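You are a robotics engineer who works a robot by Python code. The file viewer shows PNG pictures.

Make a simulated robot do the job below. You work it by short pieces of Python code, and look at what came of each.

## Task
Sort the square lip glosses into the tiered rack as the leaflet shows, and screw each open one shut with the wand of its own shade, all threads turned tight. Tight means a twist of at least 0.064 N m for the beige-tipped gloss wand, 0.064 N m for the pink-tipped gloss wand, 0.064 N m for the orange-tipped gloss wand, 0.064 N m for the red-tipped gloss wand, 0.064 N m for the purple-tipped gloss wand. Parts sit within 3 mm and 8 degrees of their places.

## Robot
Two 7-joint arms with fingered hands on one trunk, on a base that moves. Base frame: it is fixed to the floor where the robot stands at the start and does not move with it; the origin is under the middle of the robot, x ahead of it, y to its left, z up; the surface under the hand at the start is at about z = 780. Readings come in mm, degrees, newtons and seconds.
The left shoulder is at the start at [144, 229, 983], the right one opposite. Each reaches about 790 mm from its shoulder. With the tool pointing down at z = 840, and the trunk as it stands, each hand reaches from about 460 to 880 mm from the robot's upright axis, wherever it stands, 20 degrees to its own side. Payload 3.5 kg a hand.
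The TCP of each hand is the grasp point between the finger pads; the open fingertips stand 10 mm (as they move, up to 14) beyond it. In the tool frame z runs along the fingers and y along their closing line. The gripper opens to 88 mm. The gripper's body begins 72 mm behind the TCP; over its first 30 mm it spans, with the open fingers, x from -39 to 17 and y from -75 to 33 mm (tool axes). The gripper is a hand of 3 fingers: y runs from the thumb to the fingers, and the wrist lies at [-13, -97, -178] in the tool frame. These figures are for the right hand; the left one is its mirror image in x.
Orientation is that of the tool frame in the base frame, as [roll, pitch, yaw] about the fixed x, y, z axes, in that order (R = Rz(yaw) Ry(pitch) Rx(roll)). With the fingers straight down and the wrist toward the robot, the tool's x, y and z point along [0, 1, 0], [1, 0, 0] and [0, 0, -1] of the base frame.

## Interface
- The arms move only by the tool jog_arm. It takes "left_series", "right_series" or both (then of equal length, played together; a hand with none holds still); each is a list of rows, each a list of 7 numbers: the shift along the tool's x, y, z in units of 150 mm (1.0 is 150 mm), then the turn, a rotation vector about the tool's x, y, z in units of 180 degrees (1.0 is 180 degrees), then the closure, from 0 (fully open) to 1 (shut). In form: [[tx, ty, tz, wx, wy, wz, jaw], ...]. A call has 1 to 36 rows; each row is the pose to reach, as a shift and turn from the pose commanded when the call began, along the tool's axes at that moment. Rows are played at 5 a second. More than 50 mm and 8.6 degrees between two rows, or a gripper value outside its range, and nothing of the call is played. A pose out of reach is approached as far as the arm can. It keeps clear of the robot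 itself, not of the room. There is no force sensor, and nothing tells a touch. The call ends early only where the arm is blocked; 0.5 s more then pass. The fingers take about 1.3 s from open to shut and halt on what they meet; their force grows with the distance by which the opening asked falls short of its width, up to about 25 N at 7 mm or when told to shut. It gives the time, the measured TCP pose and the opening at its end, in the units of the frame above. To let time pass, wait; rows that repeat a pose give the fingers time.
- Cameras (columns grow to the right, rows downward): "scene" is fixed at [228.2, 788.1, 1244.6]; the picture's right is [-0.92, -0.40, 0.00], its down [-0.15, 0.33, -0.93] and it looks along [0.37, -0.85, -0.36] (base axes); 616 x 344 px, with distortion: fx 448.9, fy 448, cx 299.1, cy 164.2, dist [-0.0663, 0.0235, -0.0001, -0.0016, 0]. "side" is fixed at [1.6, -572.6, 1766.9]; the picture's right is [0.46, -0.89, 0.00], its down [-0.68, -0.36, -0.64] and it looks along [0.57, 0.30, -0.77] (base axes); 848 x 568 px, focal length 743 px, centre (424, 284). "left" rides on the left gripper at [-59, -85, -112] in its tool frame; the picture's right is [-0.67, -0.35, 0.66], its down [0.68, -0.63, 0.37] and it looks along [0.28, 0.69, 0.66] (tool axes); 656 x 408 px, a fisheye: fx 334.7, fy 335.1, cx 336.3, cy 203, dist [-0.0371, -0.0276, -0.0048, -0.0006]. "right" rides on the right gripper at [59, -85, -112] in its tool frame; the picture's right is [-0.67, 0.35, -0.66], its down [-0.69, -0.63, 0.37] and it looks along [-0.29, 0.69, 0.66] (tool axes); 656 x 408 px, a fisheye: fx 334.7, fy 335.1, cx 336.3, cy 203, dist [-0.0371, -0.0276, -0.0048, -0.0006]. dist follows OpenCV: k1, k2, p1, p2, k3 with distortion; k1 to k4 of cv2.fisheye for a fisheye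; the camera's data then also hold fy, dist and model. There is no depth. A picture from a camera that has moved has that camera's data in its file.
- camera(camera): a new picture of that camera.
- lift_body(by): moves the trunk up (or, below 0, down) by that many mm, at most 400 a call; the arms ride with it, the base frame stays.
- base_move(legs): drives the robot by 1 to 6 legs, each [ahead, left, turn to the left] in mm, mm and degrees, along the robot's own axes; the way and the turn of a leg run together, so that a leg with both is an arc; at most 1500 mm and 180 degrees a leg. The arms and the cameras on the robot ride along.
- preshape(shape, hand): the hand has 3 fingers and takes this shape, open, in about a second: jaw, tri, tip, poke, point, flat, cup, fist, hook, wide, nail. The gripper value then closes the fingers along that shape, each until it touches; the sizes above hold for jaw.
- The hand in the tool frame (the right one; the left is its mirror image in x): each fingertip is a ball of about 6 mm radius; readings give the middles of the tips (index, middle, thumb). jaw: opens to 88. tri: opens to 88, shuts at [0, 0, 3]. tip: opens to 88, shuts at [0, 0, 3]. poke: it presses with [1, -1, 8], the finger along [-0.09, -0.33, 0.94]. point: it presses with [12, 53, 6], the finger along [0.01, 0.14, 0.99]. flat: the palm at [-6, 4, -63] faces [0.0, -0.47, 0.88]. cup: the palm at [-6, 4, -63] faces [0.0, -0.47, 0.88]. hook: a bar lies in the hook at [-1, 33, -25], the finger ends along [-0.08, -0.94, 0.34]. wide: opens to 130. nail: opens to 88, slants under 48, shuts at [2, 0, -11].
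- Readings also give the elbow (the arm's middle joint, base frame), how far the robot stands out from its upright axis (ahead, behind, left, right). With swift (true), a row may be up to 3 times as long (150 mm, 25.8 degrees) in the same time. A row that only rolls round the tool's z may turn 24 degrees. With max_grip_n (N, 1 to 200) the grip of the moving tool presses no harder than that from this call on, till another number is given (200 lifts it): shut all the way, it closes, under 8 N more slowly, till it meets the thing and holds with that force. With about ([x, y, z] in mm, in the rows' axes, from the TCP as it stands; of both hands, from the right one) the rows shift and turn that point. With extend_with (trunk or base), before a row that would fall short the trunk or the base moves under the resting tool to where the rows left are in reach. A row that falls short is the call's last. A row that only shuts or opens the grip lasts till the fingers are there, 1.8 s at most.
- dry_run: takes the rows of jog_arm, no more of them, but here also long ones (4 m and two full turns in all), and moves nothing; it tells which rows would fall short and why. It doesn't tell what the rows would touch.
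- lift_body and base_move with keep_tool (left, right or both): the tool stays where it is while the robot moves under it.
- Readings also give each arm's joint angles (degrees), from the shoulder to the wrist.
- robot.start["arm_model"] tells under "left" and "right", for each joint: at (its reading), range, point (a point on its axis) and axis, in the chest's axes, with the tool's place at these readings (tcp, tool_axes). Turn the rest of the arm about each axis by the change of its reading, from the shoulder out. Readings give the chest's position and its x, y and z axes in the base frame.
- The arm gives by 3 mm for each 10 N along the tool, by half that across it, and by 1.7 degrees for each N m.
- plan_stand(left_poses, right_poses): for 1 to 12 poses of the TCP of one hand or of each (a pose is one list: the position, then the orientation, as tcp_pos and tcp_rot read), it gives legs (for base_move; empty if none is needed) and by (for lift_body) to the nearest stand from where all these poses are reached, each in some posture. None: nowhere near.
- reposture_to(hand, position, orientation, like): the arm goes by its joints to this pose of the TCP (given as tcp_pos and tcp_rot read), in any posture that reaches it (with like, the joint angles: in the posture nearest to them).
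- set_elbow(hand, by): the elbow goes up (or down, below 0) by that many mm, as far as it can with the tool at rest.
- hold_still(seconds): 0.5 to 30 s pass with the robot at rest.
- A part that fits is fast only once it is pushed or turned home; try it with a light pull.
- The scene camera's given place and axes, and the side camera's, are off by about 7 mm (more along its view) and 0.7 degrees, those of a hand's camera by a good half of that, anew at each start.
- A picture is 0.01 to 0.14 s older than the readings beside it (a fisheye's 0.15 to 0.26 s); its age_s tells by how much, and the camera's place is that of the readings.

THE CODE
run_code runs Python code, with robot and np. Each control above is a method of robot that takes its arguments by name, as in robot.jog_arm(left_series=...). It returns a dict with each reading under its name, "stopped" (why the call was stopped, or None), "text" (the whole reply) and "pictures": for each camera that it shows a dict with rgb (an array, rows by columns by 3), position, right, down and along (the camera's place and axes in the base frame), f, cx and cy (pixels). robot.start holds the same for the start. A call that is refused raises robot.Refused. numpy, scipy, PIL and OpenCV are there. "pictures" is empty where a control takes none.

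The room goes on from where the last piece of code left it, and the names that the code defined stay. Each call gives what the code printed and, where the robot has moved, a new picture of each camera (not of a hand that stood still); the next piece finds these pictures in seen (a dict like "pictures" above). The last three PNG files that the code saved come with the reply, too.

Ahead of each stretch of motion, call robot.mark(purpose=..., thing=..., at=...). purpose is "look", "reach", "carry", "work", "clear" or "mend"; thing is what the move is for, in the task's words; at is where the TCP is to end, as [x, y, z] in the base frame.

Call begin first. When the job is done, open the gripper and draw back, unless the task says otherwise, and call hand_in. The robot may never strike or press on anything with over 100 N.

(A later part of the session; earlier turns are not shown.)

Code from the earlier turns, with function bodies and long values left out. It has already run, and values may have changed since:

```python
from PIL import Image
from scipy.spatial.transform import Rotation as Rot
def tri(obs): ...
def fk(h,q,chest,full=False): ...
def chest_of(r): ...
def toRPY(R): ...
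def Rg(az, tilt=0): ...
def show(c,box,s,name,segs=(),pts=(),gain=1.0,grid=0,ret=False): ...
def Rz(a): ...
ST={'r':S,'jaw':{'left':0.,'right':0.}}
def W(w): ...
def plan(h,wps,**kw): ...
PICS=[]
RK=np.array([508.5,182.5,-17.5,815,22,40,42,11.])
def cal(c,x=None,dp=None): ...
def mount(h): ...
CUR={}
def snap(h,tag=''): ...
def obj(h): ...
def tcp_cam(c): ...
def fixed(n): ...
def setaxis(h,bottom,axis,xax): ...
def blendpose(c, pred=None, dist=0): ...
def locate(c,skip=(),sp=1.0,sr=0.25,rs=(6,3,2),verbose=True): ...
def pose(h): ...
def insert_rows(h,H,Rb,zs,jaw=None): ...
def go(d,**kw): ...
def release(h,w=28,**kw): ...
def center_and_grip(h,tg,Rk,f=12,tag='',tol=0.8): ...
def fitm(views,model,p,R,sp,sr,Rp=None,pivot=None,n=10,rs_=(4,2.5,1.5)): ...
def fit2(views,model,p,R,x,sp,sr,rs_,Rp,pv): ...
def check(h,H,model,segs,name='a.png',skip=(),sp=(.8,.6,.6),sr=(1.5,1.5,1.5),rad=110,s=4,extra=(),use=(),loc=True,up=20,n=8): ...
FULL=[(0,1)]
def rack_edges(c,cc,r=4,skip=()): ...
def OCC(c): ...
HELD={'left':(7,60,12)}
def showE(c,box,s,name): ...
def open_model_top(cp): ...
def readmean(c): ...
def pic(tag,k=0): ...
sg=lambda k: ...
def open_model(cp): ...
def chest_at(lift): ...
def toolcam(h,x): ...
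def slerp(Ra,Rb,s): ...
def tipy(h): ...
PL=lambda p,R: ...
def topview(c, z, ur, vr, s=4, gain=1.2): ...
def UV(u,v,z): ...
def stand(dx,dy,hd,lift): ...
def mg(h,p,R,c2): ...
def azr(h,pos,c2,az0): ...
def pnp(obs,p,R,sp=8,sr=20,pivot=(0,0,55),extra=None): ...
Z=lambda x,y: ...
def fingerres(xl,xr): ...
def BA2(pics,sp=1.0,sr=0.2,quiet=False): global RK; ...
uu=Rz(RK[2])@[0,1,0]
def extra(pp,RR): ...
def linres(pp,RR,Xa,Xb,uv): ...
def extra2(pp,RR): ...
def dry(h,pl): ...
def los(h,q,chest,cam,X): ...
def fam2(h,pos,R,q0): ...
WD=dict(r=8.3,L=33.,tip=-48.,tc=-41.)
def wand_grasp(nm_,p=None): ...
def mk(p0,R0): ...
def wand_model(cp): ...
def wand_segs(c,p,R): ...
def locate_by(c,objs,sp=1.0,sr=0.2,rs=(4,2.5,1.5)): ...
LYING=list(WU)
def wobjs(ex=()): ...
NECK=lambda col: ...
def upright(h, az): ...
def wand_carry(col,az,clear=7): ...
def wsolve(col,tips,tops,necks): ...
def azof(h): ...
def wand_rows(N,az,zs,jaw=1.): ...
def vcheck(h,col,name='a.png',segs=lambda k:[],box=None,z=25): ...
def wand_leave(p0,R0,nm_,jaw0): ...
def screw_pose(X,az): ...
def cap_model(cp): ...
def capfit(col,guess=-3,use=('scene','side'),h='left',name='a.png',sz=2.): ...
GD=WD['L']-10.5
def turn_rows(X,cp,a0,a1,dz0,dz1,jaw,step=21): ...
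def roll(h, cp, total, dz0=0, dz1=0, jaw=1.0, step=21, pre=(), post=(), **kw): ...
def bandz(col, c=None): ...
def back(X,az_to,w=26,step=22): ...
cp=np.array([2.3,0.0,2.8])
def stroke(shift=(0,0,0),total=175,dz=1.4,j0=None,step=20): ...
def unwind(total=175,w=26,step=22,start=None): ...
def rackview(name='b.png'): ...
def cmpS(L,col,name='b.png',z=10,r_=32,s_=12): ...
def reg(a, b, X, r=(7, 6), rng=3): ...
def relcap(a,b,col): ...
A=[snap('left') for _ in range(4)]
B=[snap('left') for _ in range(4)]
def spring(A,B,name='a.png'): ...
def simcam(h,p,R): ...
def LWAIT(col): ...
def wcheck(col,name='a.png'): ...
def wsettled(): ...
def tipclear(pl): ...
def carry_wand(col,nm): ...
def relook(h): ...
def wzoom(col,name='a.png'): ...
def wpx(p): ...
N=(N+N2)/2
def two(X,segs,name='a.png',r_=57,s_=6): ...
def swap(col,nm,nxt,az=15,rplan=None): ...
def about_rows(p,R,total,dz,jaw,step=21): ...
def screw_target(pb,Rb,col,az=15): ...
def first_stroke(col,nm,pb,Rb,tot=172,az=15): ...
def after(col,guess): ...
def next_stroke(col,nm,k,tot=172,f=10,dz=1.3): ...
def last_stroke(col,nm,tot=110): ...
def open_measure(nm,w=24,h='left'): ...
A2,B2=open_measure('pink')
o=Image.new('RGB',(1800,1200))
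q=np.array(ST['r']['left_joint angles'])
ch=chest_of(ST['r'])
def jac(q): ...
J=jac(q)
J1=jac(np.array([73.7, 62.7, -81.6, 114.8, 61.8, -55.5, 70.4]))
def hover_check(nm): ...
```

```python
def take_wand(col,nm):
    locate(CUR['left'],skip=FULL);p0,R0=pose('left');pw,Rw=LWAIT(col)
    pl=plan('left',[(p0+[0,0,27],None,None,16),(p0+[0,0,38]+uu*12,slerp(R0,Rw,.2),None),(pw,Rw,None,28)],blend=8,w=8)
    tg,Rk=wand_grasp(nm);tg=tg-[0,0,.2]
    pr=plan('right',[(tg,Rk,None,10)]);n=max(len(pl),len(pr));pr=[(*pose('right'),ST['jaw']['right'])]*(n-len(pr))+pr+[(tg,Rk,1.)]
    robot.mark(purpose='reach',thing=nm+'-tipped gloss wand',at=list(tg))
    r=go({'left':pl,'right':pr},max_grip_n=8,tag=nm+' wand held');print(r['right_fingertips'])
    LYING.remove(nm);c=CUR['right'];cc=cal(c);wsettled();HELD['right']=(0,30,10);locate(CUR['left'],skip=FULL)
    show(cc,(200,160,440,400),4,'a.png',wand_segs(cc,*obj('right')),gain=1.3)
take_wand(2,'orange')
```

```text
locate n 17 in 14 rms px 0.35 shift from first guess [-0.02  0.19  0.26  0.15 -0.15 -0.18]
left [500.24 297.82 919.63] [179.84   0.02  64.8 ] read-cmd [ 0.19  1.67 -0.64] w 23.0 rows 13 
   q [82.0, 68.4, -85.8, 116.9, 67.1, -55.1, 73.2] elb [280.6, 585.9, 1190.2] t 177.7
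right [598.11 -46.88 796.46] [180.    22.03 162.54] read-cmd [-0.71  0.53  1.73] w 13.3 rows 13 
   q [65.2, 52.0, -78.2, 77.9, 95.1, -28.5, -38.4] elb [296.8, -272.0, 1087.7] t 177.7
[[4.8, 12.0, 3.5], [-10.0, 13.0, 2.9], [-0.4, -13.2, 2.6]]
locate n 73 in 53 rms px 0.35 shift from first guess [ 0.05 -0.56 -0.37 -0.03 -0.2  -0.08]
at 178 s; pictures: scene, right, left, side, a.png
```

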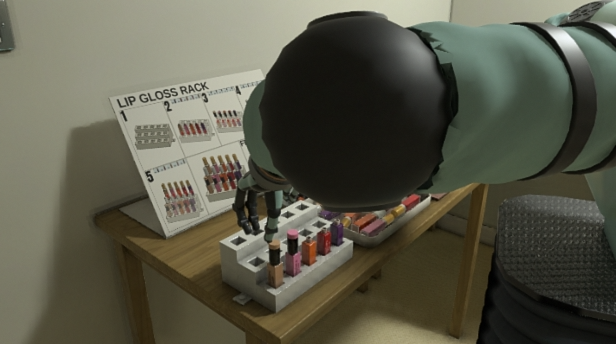

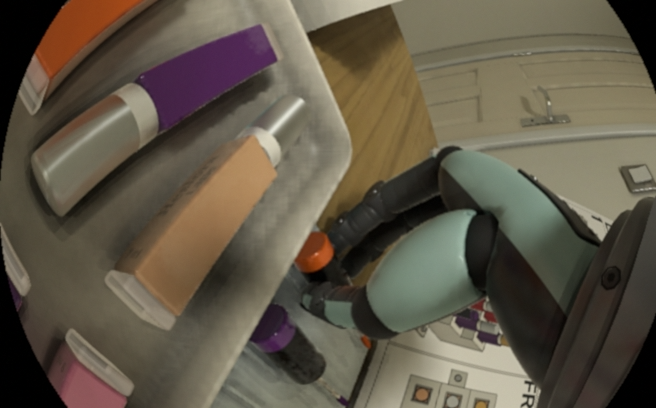

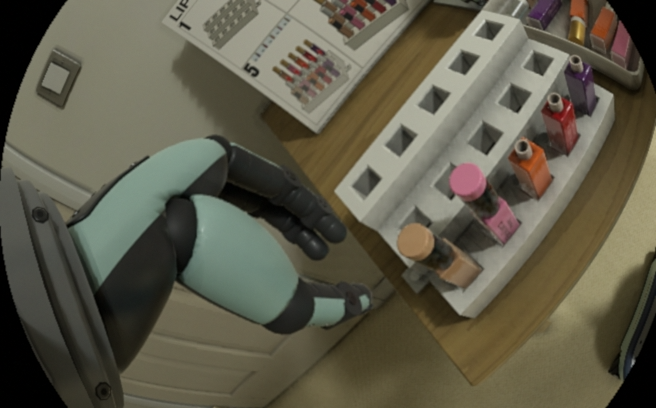

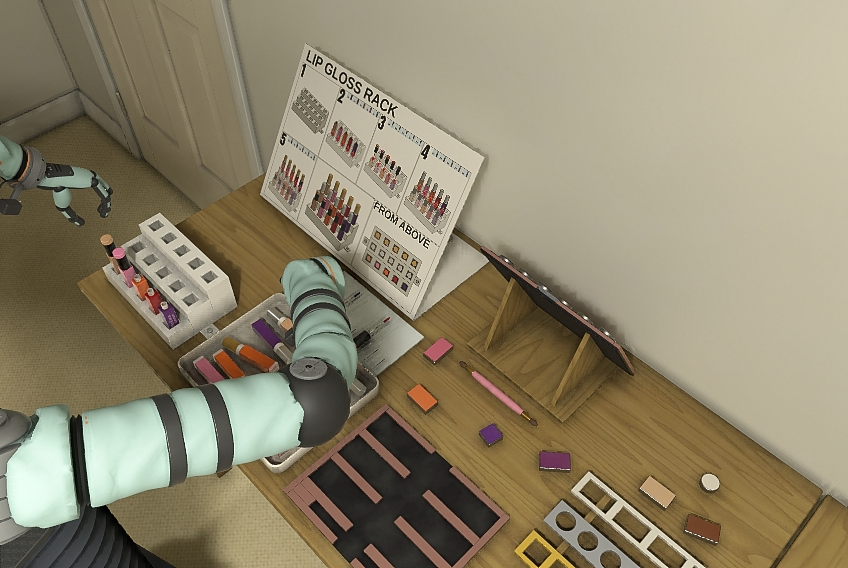

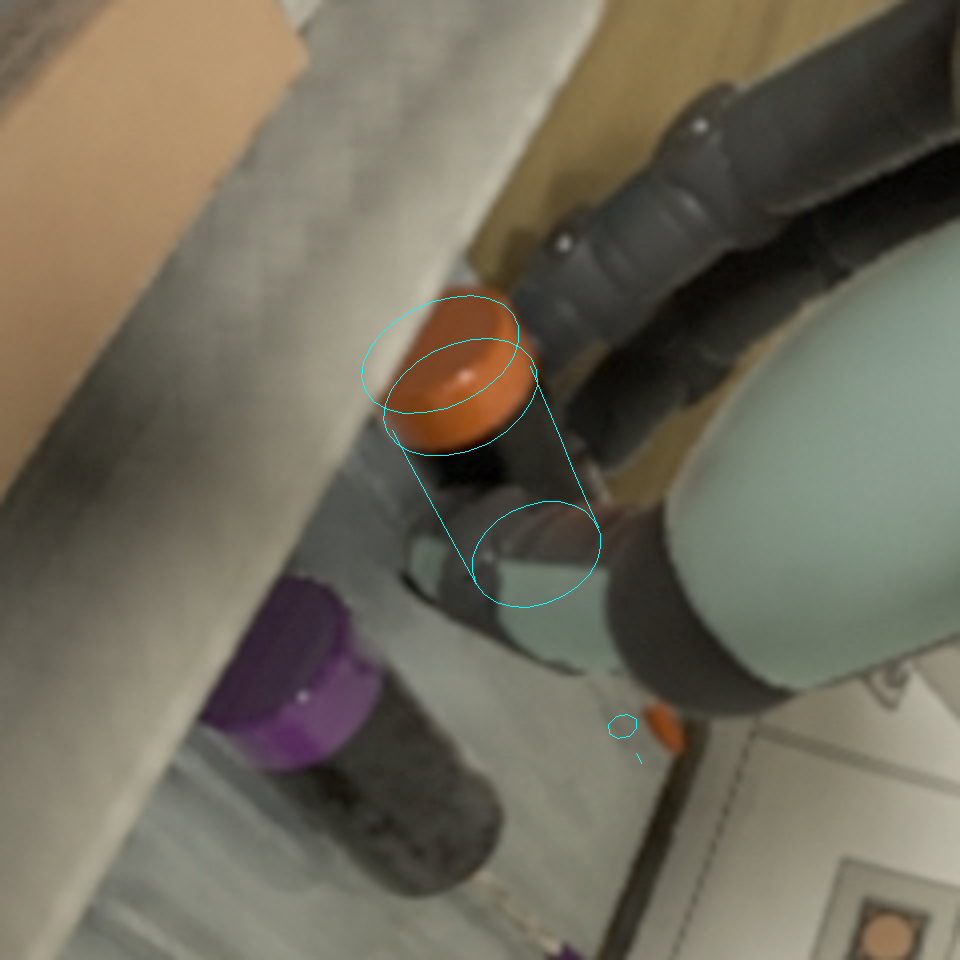

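```python
def wsettled(): setaxis('right',(-14.7,-.7,10.3),(87.8,3.0,-47.7),(0,1,0))
wsettled();carry_wand(2,'orange');wzoom(2)
```

```text
tip clearance 17.01048642348303
right [468.49 193.44 935.46] [176.15 -61.38 115.42] read-cmd [-0.87 -1.3   0.54] w 13.1 rows 17 
   q [79.5, 47.5, -92.5, 101.8, 119.0, 4.6, 28.0] elb [334.4, -233.5, 1134.3] t 182.0
locate n 51 in 39 rms px 0.4 shift from first guess [-0.25  0.01 -0.02 -0.   -0.1   0.  ]
locate n 19 in 10 rms px 0.46 shift from first guess [-0.    0.95  0.43  0.13 -0.07  0.27]
tip-neck [-1.    0.1   8.22] lean [-0.15 -0.19]
at 182 s; pictures: scene, right, side, a.png
```

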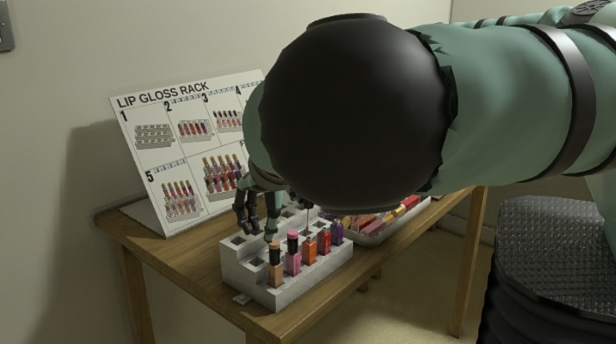

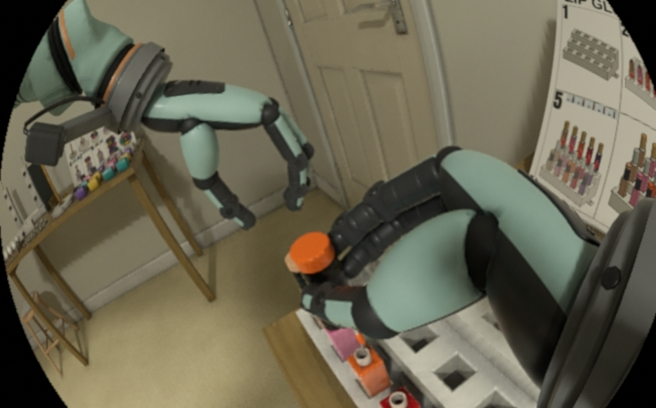

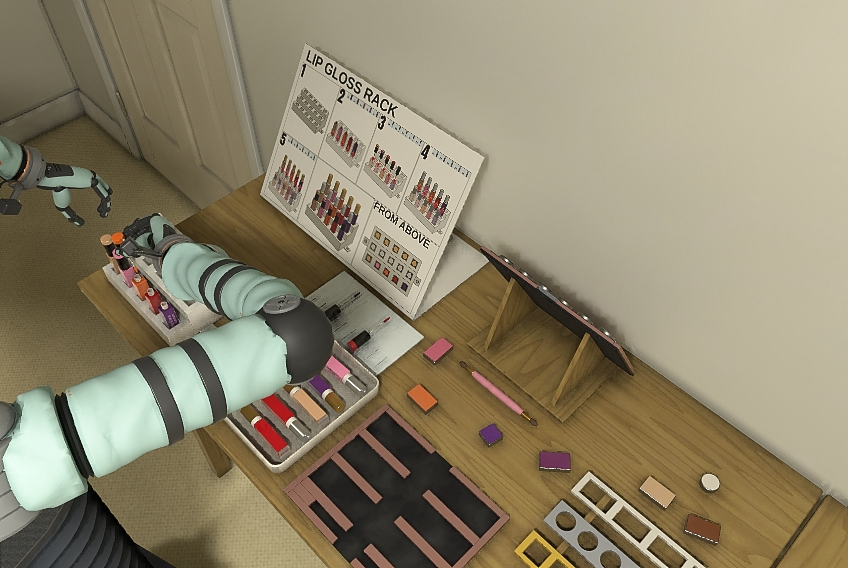

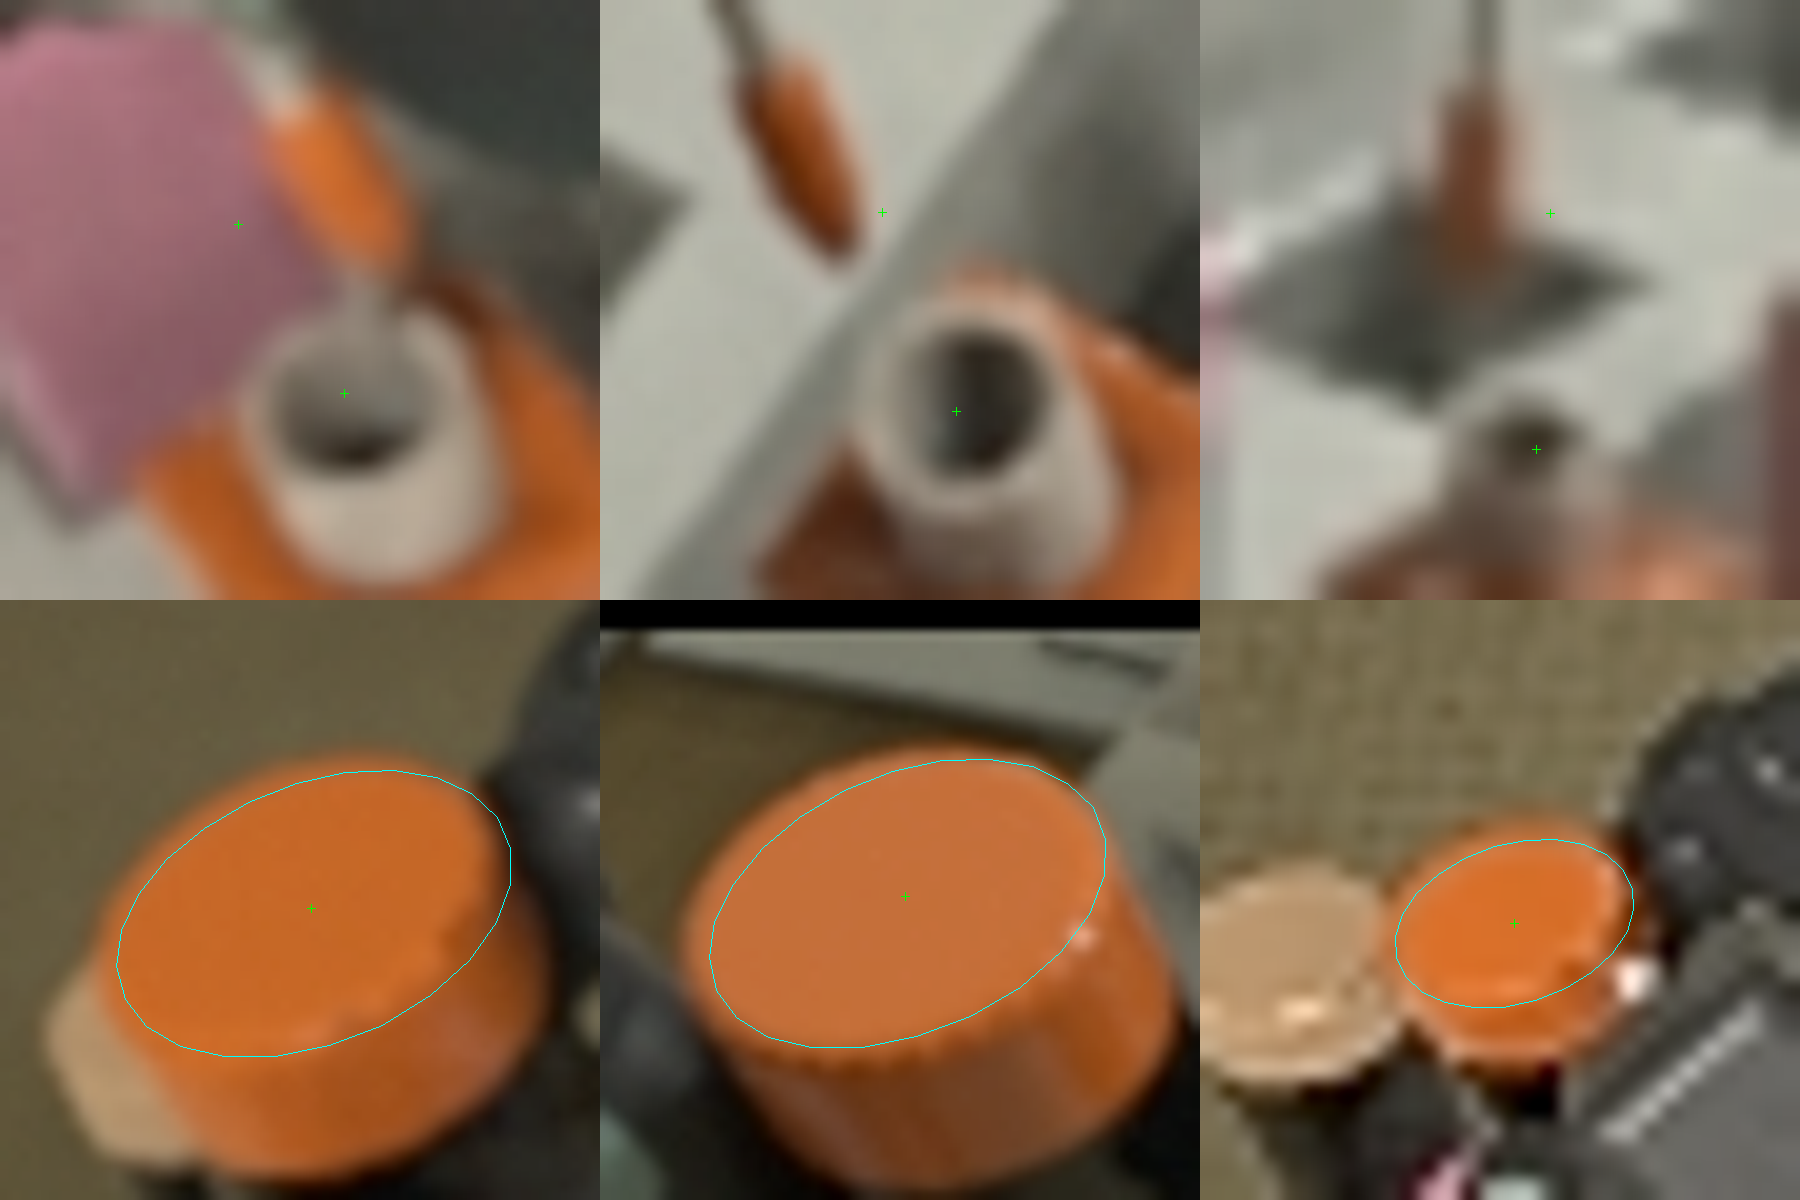

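```python
def enter(col,nm,tips,tops,necks):
    global N
    N=wsolve(col,tips,tops,necks);T_,e=tri([wpx(p) for p in tips]);pb,Rb=obj('right');d=T_-(pb+Rb[:,2]*WD['tc']);print('direct',Rz(RK[2]).T@(T_-N),e,'direct-model',d)
    N=N-np.r_[d[:2],0]*.7;z0=pb[2]-N[2];az=azof('right')
    rows=wand_rows(N,az,[max(z0-2,55.5),54,51.5,48,45]);robot.mark(purpose='carry',thing=nm+'-tipped gloss wand',at=list(rows[-1][0]))
    go({'right':rows},tag=nm+' entering');relook('left');wcheck(col,'a.png');wzoom(col)
enter(2,'orange',[(340,185),(800,160),(1482,192)],[(297,898),(895,898),(1510,912)],[(352,403),(968,402),(1530,442)])
```

```text
neck-model [ 0.18 -0.46 -0.04] [array([ 0.1, -0.3]), array([-0.6, -0.1]), array([0.3, 0.1])]
pnp res [-1.14 -1.66  0.5  -1.28  1.11 -0.78  0.86  0.18  0.34  0.96 -0.23  0.59] x [ 0.98  0.05  0.27 -1.69 -2.75 -0.01]
in hand [-14.96   0.73   9.29] axis [ 89.95  -0.32 -43.69] xaxis [  0.32 100.    -0.09]
tip-neck [3.29 0.02 8.64] lean [-3.28  0.59]
direct [ 3.37  0.24 14.65] [array([ 0.4, -0.6]), array([-0.1,  0.2]), array([0.3, 0.1])] direct-model [ 0.51 -0.   -0.99]
right [468.02 193.87 922.66] [-179.56  -63.97  111.76] read-cmd [-0.3  -0.47  0.19] w 13.1 rows 5 
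   q [71.3, 46.2, -84.1, 99.2, 117.9, -2.3, 29.1] elb [322.6, -241.5, 1098.7] t 184.1
locate n 46 in 32 rms px 0.31 shift from first guess [ 0.05 -0.49 -0.3   0.02 -0.1  -0.08]
locate n 15 in 9 rms px 0.24 shift from first guess [ 0.5  -0.27 -0.15 -0.11 -0.09 -0.  ]
tip-neck [ 0.8  -1.2  -5.23] lean [-0.19  0.17]
at 184 s; pictures: scene, right, side, a.png
```

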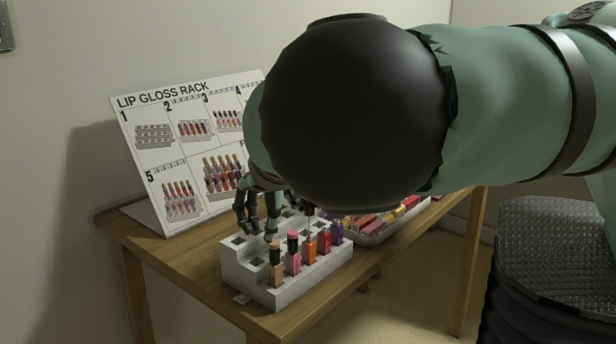

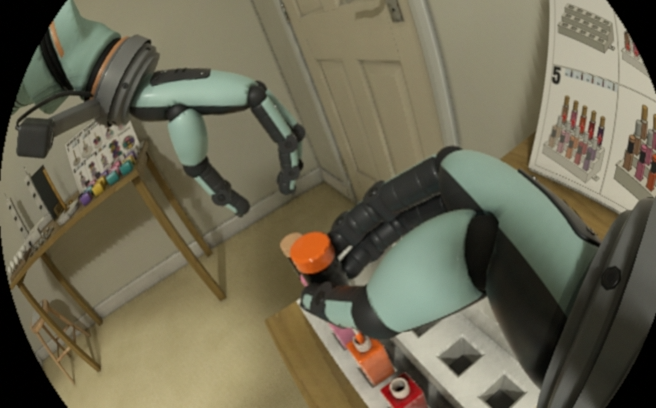

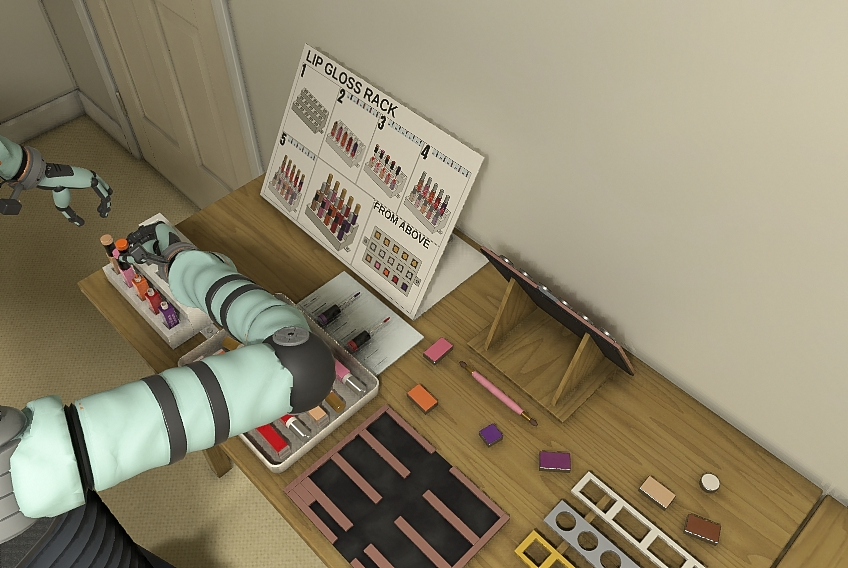

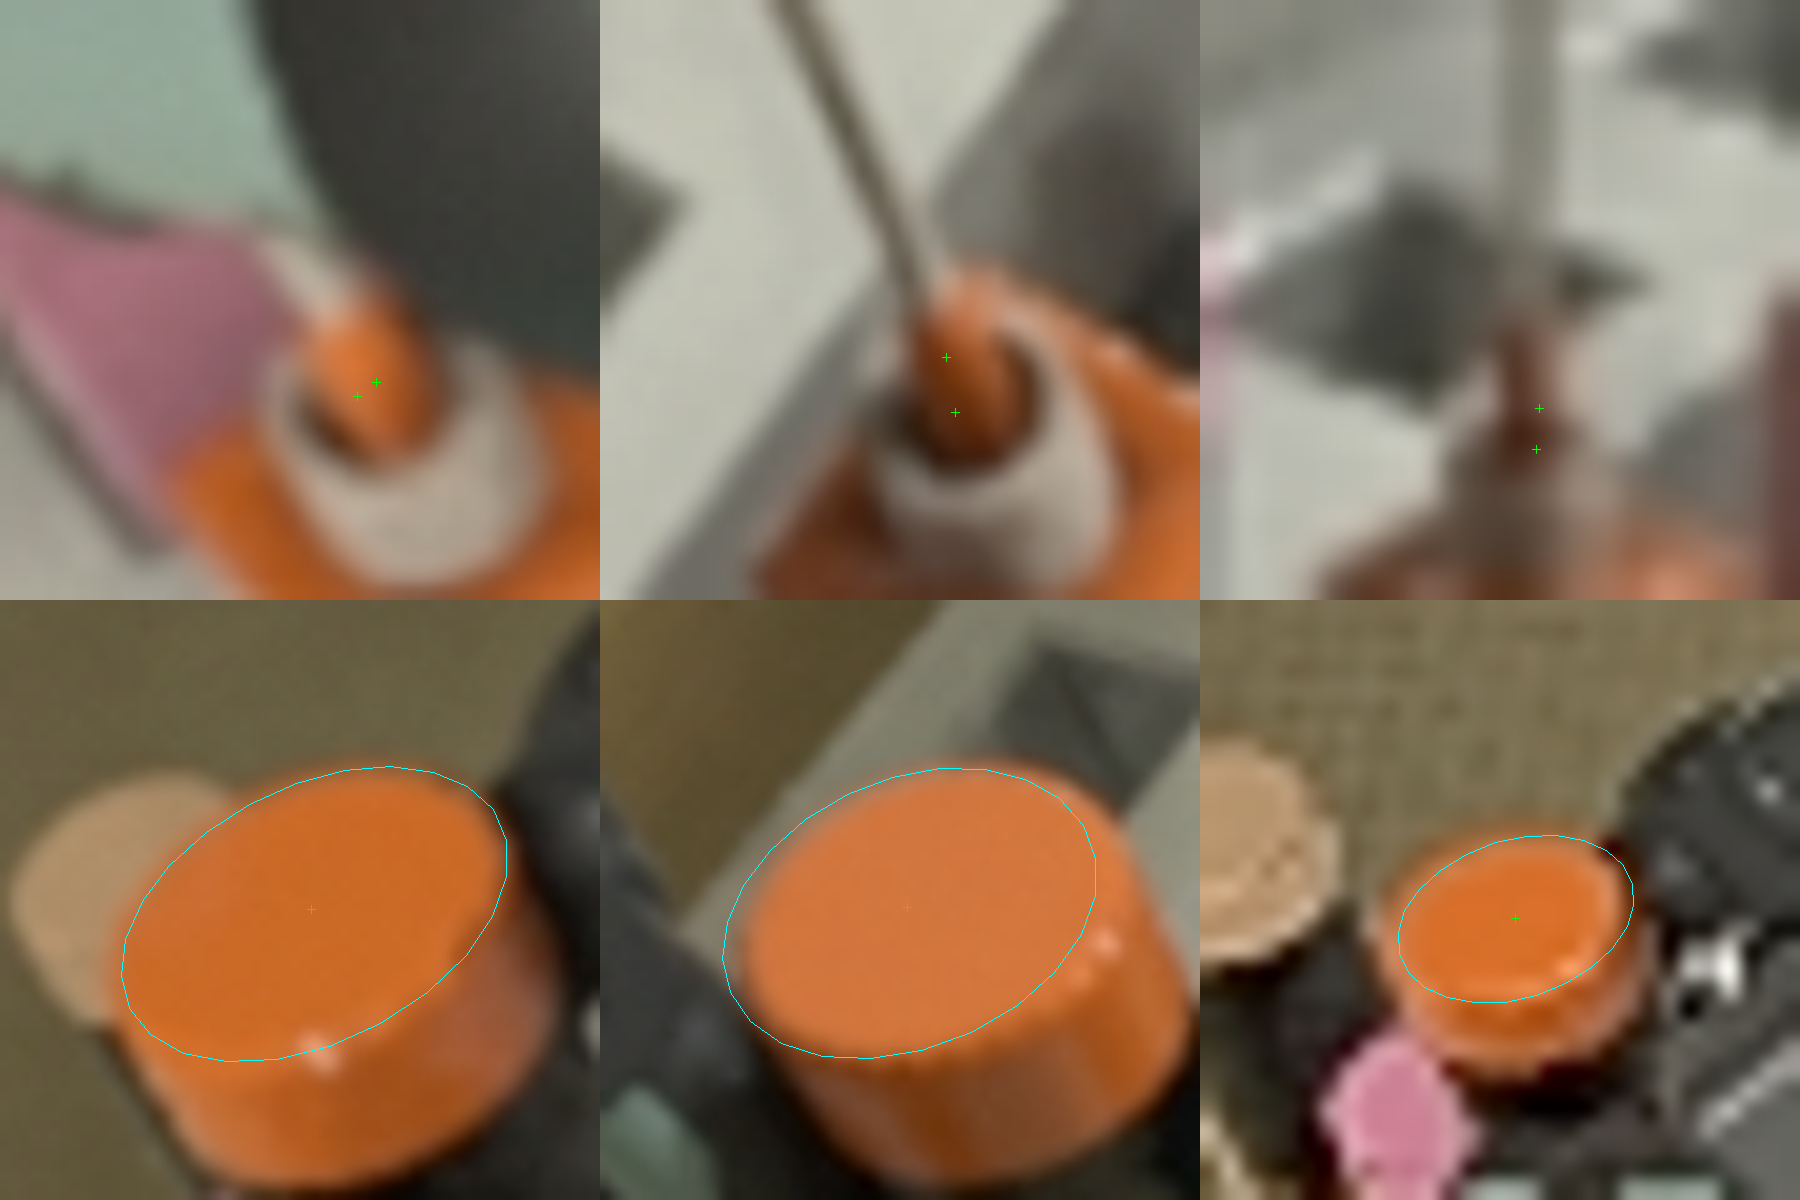

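```python
def sink(col,nm,tips,tops,necks):
    global N
    N2=wsolve(col,tips,tops,necks);N=(N+N2)/2;N[2]=NECK(col)[2];az=azof('right')
    rows=wand_rows(N,az,[41,33,23,13,5,0,-2]);robot.mark(purpose='carry',thing=nm+'-tipped gloss wand',at=list(rows[-1][0]))
    go({'right':rows},tag=nm+' down');relook('left');pb,Rb=obj('right');print('foot-neck',Rz(RK[2]).T@(pb-NECK(col)))
    two(NECK(col)+[0,0,10],lambda k:wand_segs(k,pb,Rb)[:5])
sink(2,'orange',[(378,385),(965,380),(1535,395)],[(305,910),(930,903),(1510,915)],[(372,402),(965,402),(1530,442)])
```

```text
neck-model [ 0.37 -0.52 -0.11] [array([ 0. , -0.1]), array([-0.6, -0.1]), array([0.2, 0.1])]
pnp res [-1.76  0.33 -1.46 -1.95  0.65  1.12 -0.15  1.95 -1.76  0.22  0.21  0.98] x [-0.57 -0.08  0.02  0.33 -0.14  0.  ]
in hand [-14.85   0.24   9.48] axis [ 89.75  -0.77 -44.09] xaxis [  0.72 100.    -0.28]
tip-neck [-0.05 -0.51 -5.11] lean [-0.22 -0.19]
right [468.41 193.81 875.36] [-178.68  -63.91  110.88] read-cmd [-1.49 -0.68 -0.74] w 13.1 rows 7 
   q [59.6, 41.1, -75.0, 92.6, 116.9, -9.6, 23.4] elb [302.5, -231.4, 1036.4] t 186.0
locate n 41 in 30 rms px 0.47 shift from first guess [ 0.19 -0.34 -0.29  0.04 -0.07 -0.08]
foot-neck [-0.38 -0.95 -2.27]
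at 186 s; pictures: scene, right, side, a.png
```

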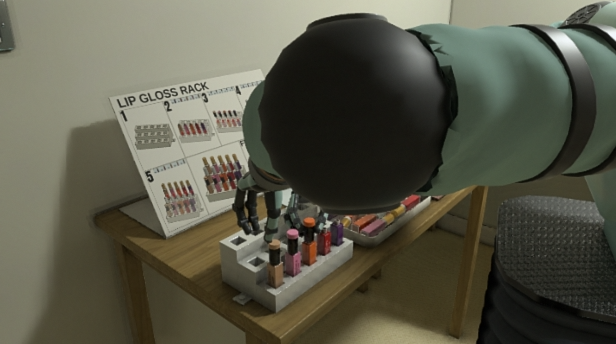

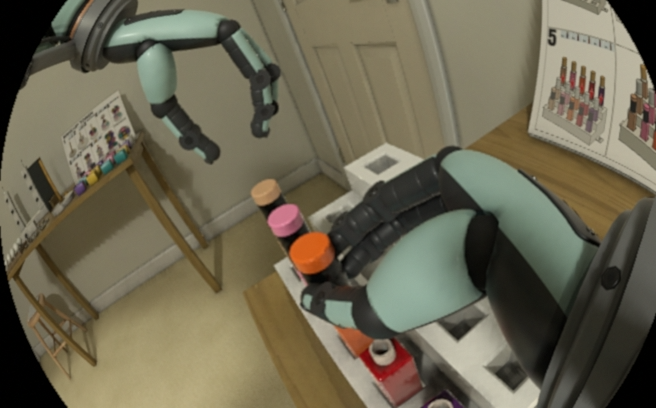

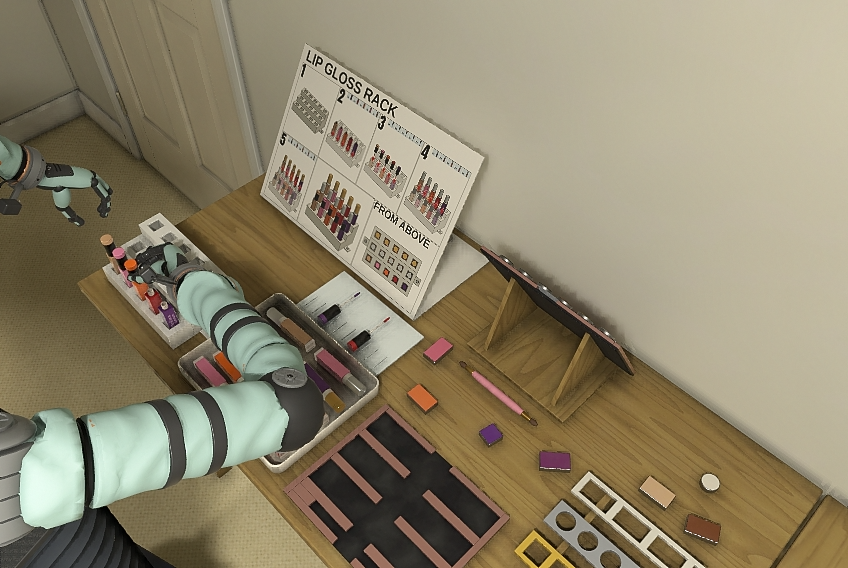

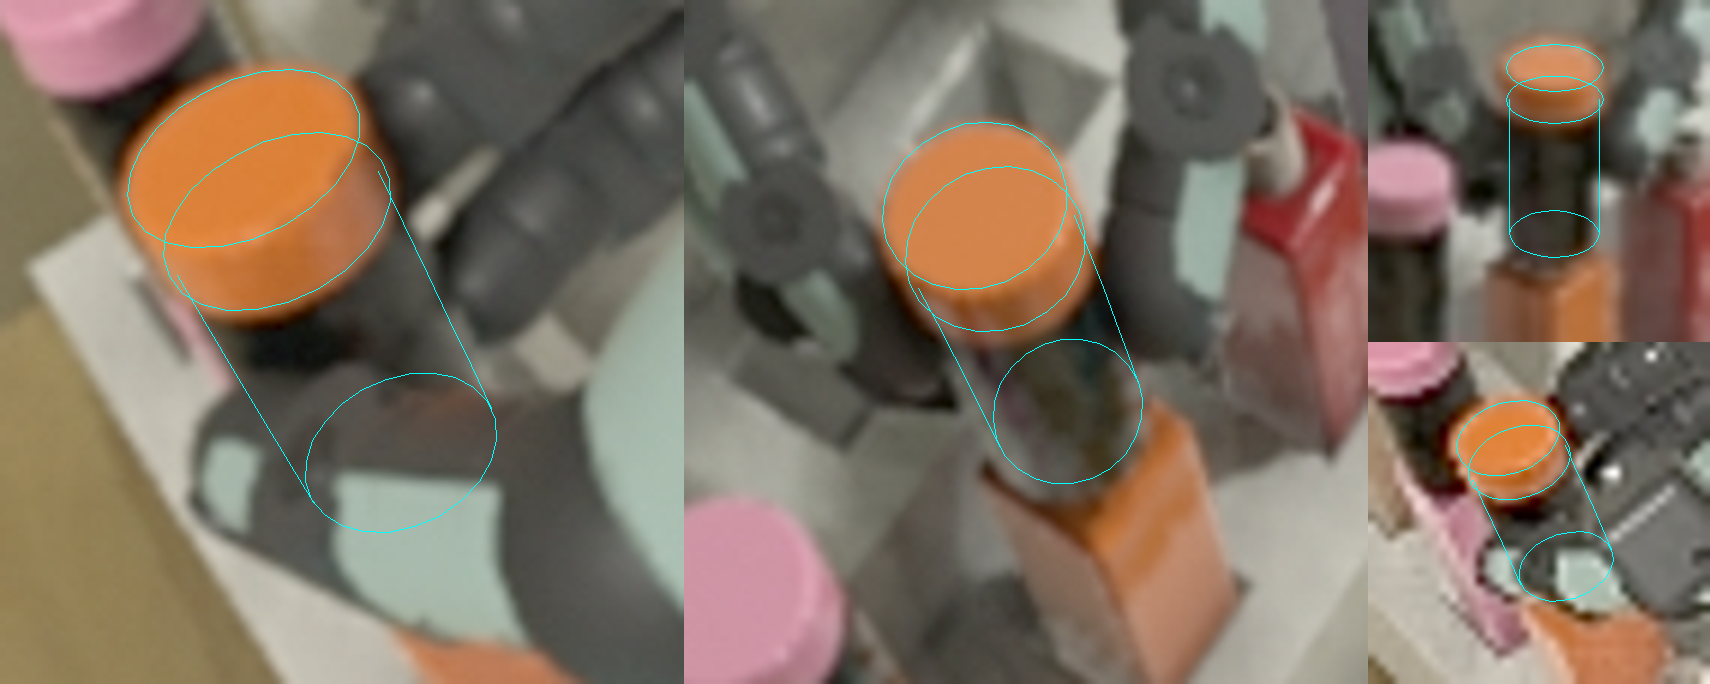

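```python
pb,Rb=swap(2,'orange','red')
p1,R1=screw_target(pb,Rb,2);down=plan('left',[(p1,R1,W(25),14)])
for tot in(172,165): print(tot,dry('left',down+about_rows(p1,R1,tot,1.4,W(25))))
```

```text
hand gap [119, 128, 140, 154, 166, 174, 186, 199, 213, 228, 248, 276, 307, 337, 354, 362, 371, 375]
left [469.11 193.39 915.56] [-179.92   -0.18  105.05] read-cmd [-0.15 -1.63  0.95] w 23.0 rows 18 
   q [91.6, 39.9, -89.6, 114.3, 83.1, -106.4, 148.5] elb [356.4, 453.6, 1178.9] t 191.8
right [ 564.78 -154.88  818.77] [179.93  21.8  162.53] read-cmd [ 0.93  0.91 -1.39] w 25.1 rows 18 
   q [51.1, 65.7, -60.8, 84.5, 108.9, -37.6, -55.7] elb [230.7, -333.9, 1088.8] t 191.8
locate n 68 in 44 rms px 0.6 shift from first guess [ 1.17  0.11 -0.18 -0.31 -0.35  0.1 ]
fit n 108/120 in 96 x [ 0.12  0.26  0.   -0.29  0.6   0.  ] sd [0.27 0.31 0.33 0.58 0.59 0.01] costs [np.float64(30.2), np.float64(30.2), np.float64(30.6), np.float64(30.8)]
cap foot - neck top [ 0.08  0.32 -2.5 ] lean [0.6  0.29]
172 every row is in reach
165 every row is in reach
at 192 s; pictures: scene, right, left, side, a.png
```

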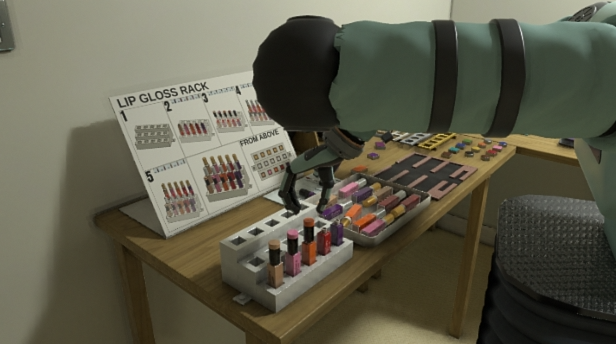

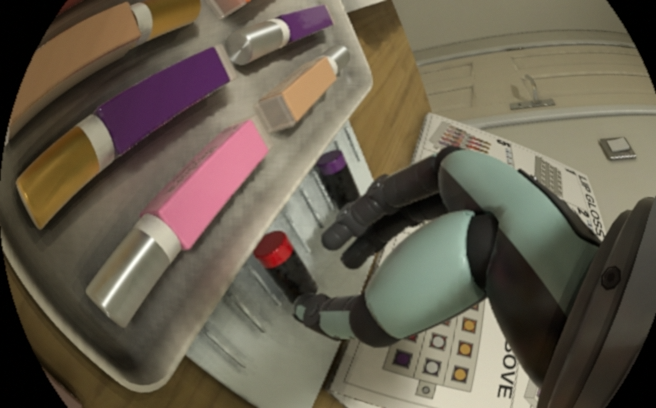

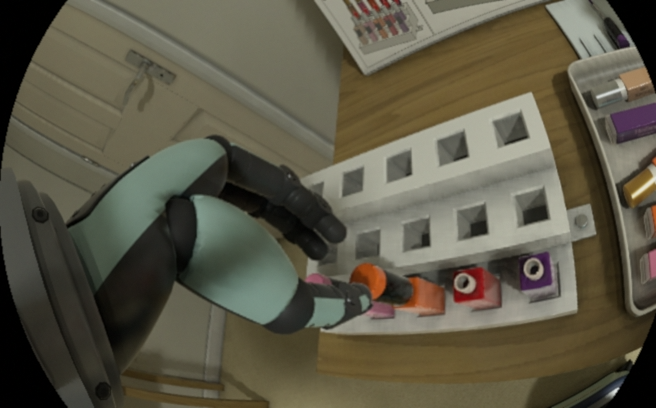

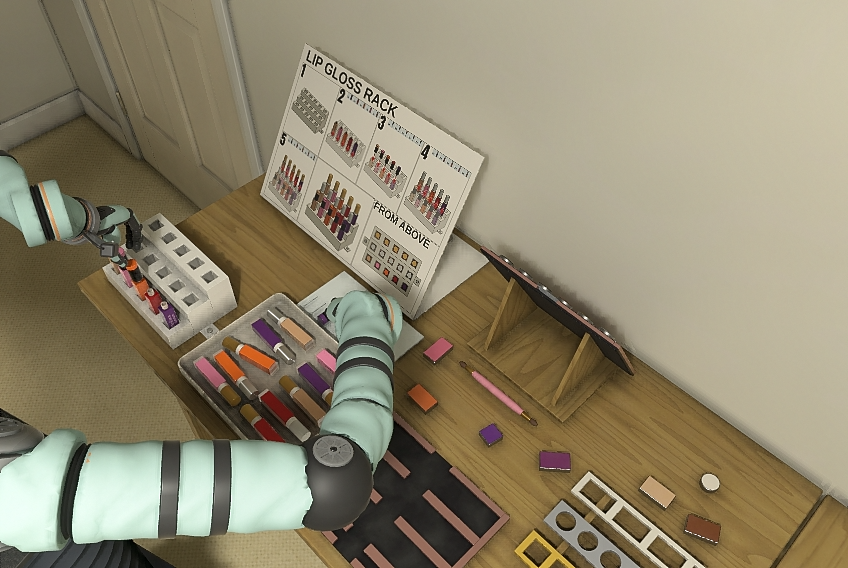

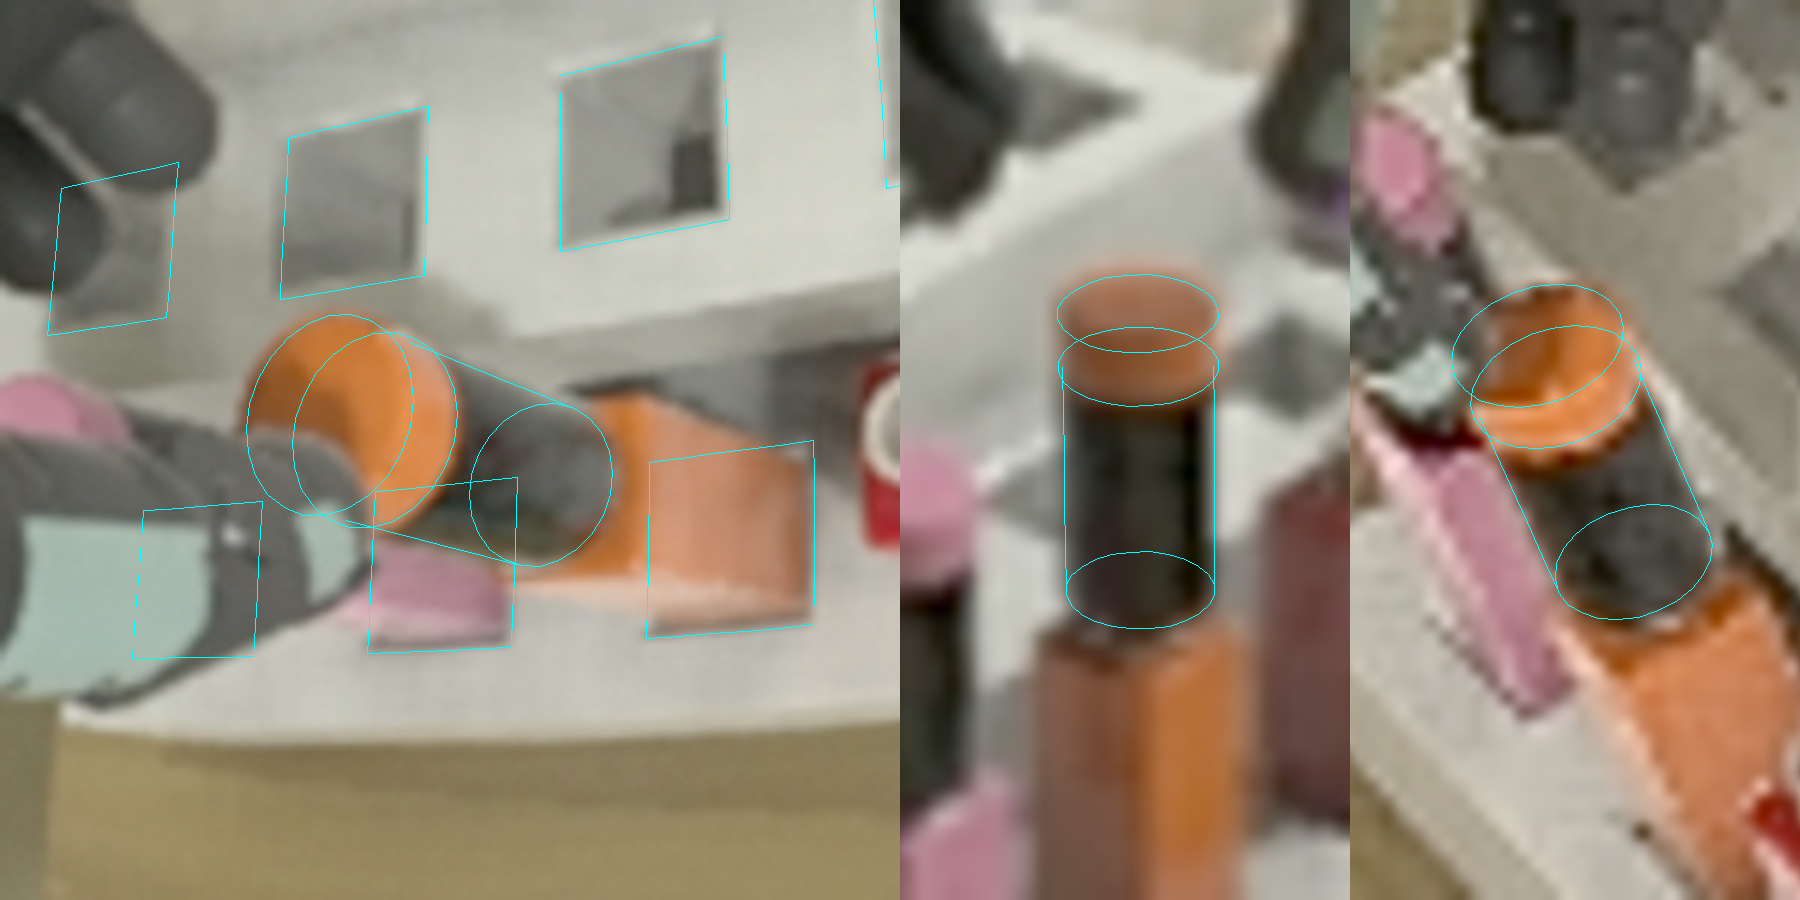

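```python
def screw_target(pb,Rb,col,az=15):
    X=pb+Rb[:,2]*GD;X[:2]=.65*X[:2]+.35*NECK(col)[:2];R=Rg(az);return X-R@(cp-[0,.8,.5]),R
def three(col,nm,pb,Rb,tot=172,az=15):
    z0=pb[2];pb,Rb=first_stroke(col,nm,pb,Rb,tot,az)
    assert .5<z0-pb[2]<2.6 and np.linalg.norm(after.e)<4,'look'
    pb,Rb=next_stroke(col,nm,2,tot);assert np.linalg.norm(after.e)<4,'look'
    return next_stroke(col,nm,3,tot)
pb,Rb=three(2,'orange',pb,Rb)
```

```text
left [469.32 194.96 882.53] [-179.9    -0.04  104.98] read-cmd [-2.01  0.71  0.03] w 23.5 rows 23 
   q [80.4, 38.0, -83.7, 112.3, 76.5, -110.9, 146.1] elb [352.4, 461.9, 1125.6] t 198.8
locate n 58 in 35 rms px 0.5 shift from first guess [ 0.04 -0.1  -0.06 -0.14 -0.14 -0.12]
fit n 96/120 in 81 x [ 0.97 -0.04  0.11  0.28  0.45 -0.  ] sd [0.33 0.33 0.33 0.64 0.67 0.01] costs [np.float64(47.9), np.float64(51.8), np.float64(51.8), np.float64(51.8)]
cap foot - neck top [ 0.99  0.24 -3.89] lean [ 0.45 -0.28]
cap in tool - wanted [-0.46  0.26 -0.6 ]
left [469.44 194.33 881.18] [-179.78    0.05  105.08] read-cmd [-1.09 -0.31  0.17] w 25.2 rows 19 
   q [81.4, 38.1, -84.3, 112.2, 77.3, -110.4, 146.5] elb [353.3, 462.2, 1127.5] t 204.6
locate n 59 in 34 rms px 0.36 shift from first guess [ 1.21  0.    0.36 -0.36 -0.24  0.16]
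fit n 97/120 in 85 x [ 0.66  0.63  0.05 -0.39  0.66 -0.  ] sd [0.32 0.32 0.36 0.65 0.65 0.01] costs [np.float64(45.9), np.float64(45.9), np.float64(45.9), np.float64(46.8)]
cap foot - neck top [ 0.48  0.85 -5.25] lean [0.66 0.39]
cap in tool - wanted [ 1.49 -0.56 -0.37]
left [469.13 194.77 880.16] [-179.73    0.24  105.17] read-cmd [-3.67  0.6  -0.23] w 25.9 rows 20 
   q [82.1, 38.4, -85.3, 112.7, 77.1, -109.6, 146.9] elb [352.3, 459.4, 1128.7] t 210.5
locate n 59 in 33 rms px 0.46 shift from first guess [-0.6   0.22  0.34 -0.02 -0.14 -0.01]
fit n 97/120 in 77 x [ 0.32  1.05 -0.12 -0.47  0.46 -0.  ] sd [0.36 0.34 0.37 0.62 0.68 0.01] costs [np.float64(52.7), np.float64(53.4), np.float64(53.7), np.float64(53.7)]
cap foot - neck top [ 0.01  1.15 -6.77] lean [0.46 0.47]
cap in tool - wanted [0.4  0.85 0.48]
at 210 s; pictures: scene, left, side, b.png, a.png
```

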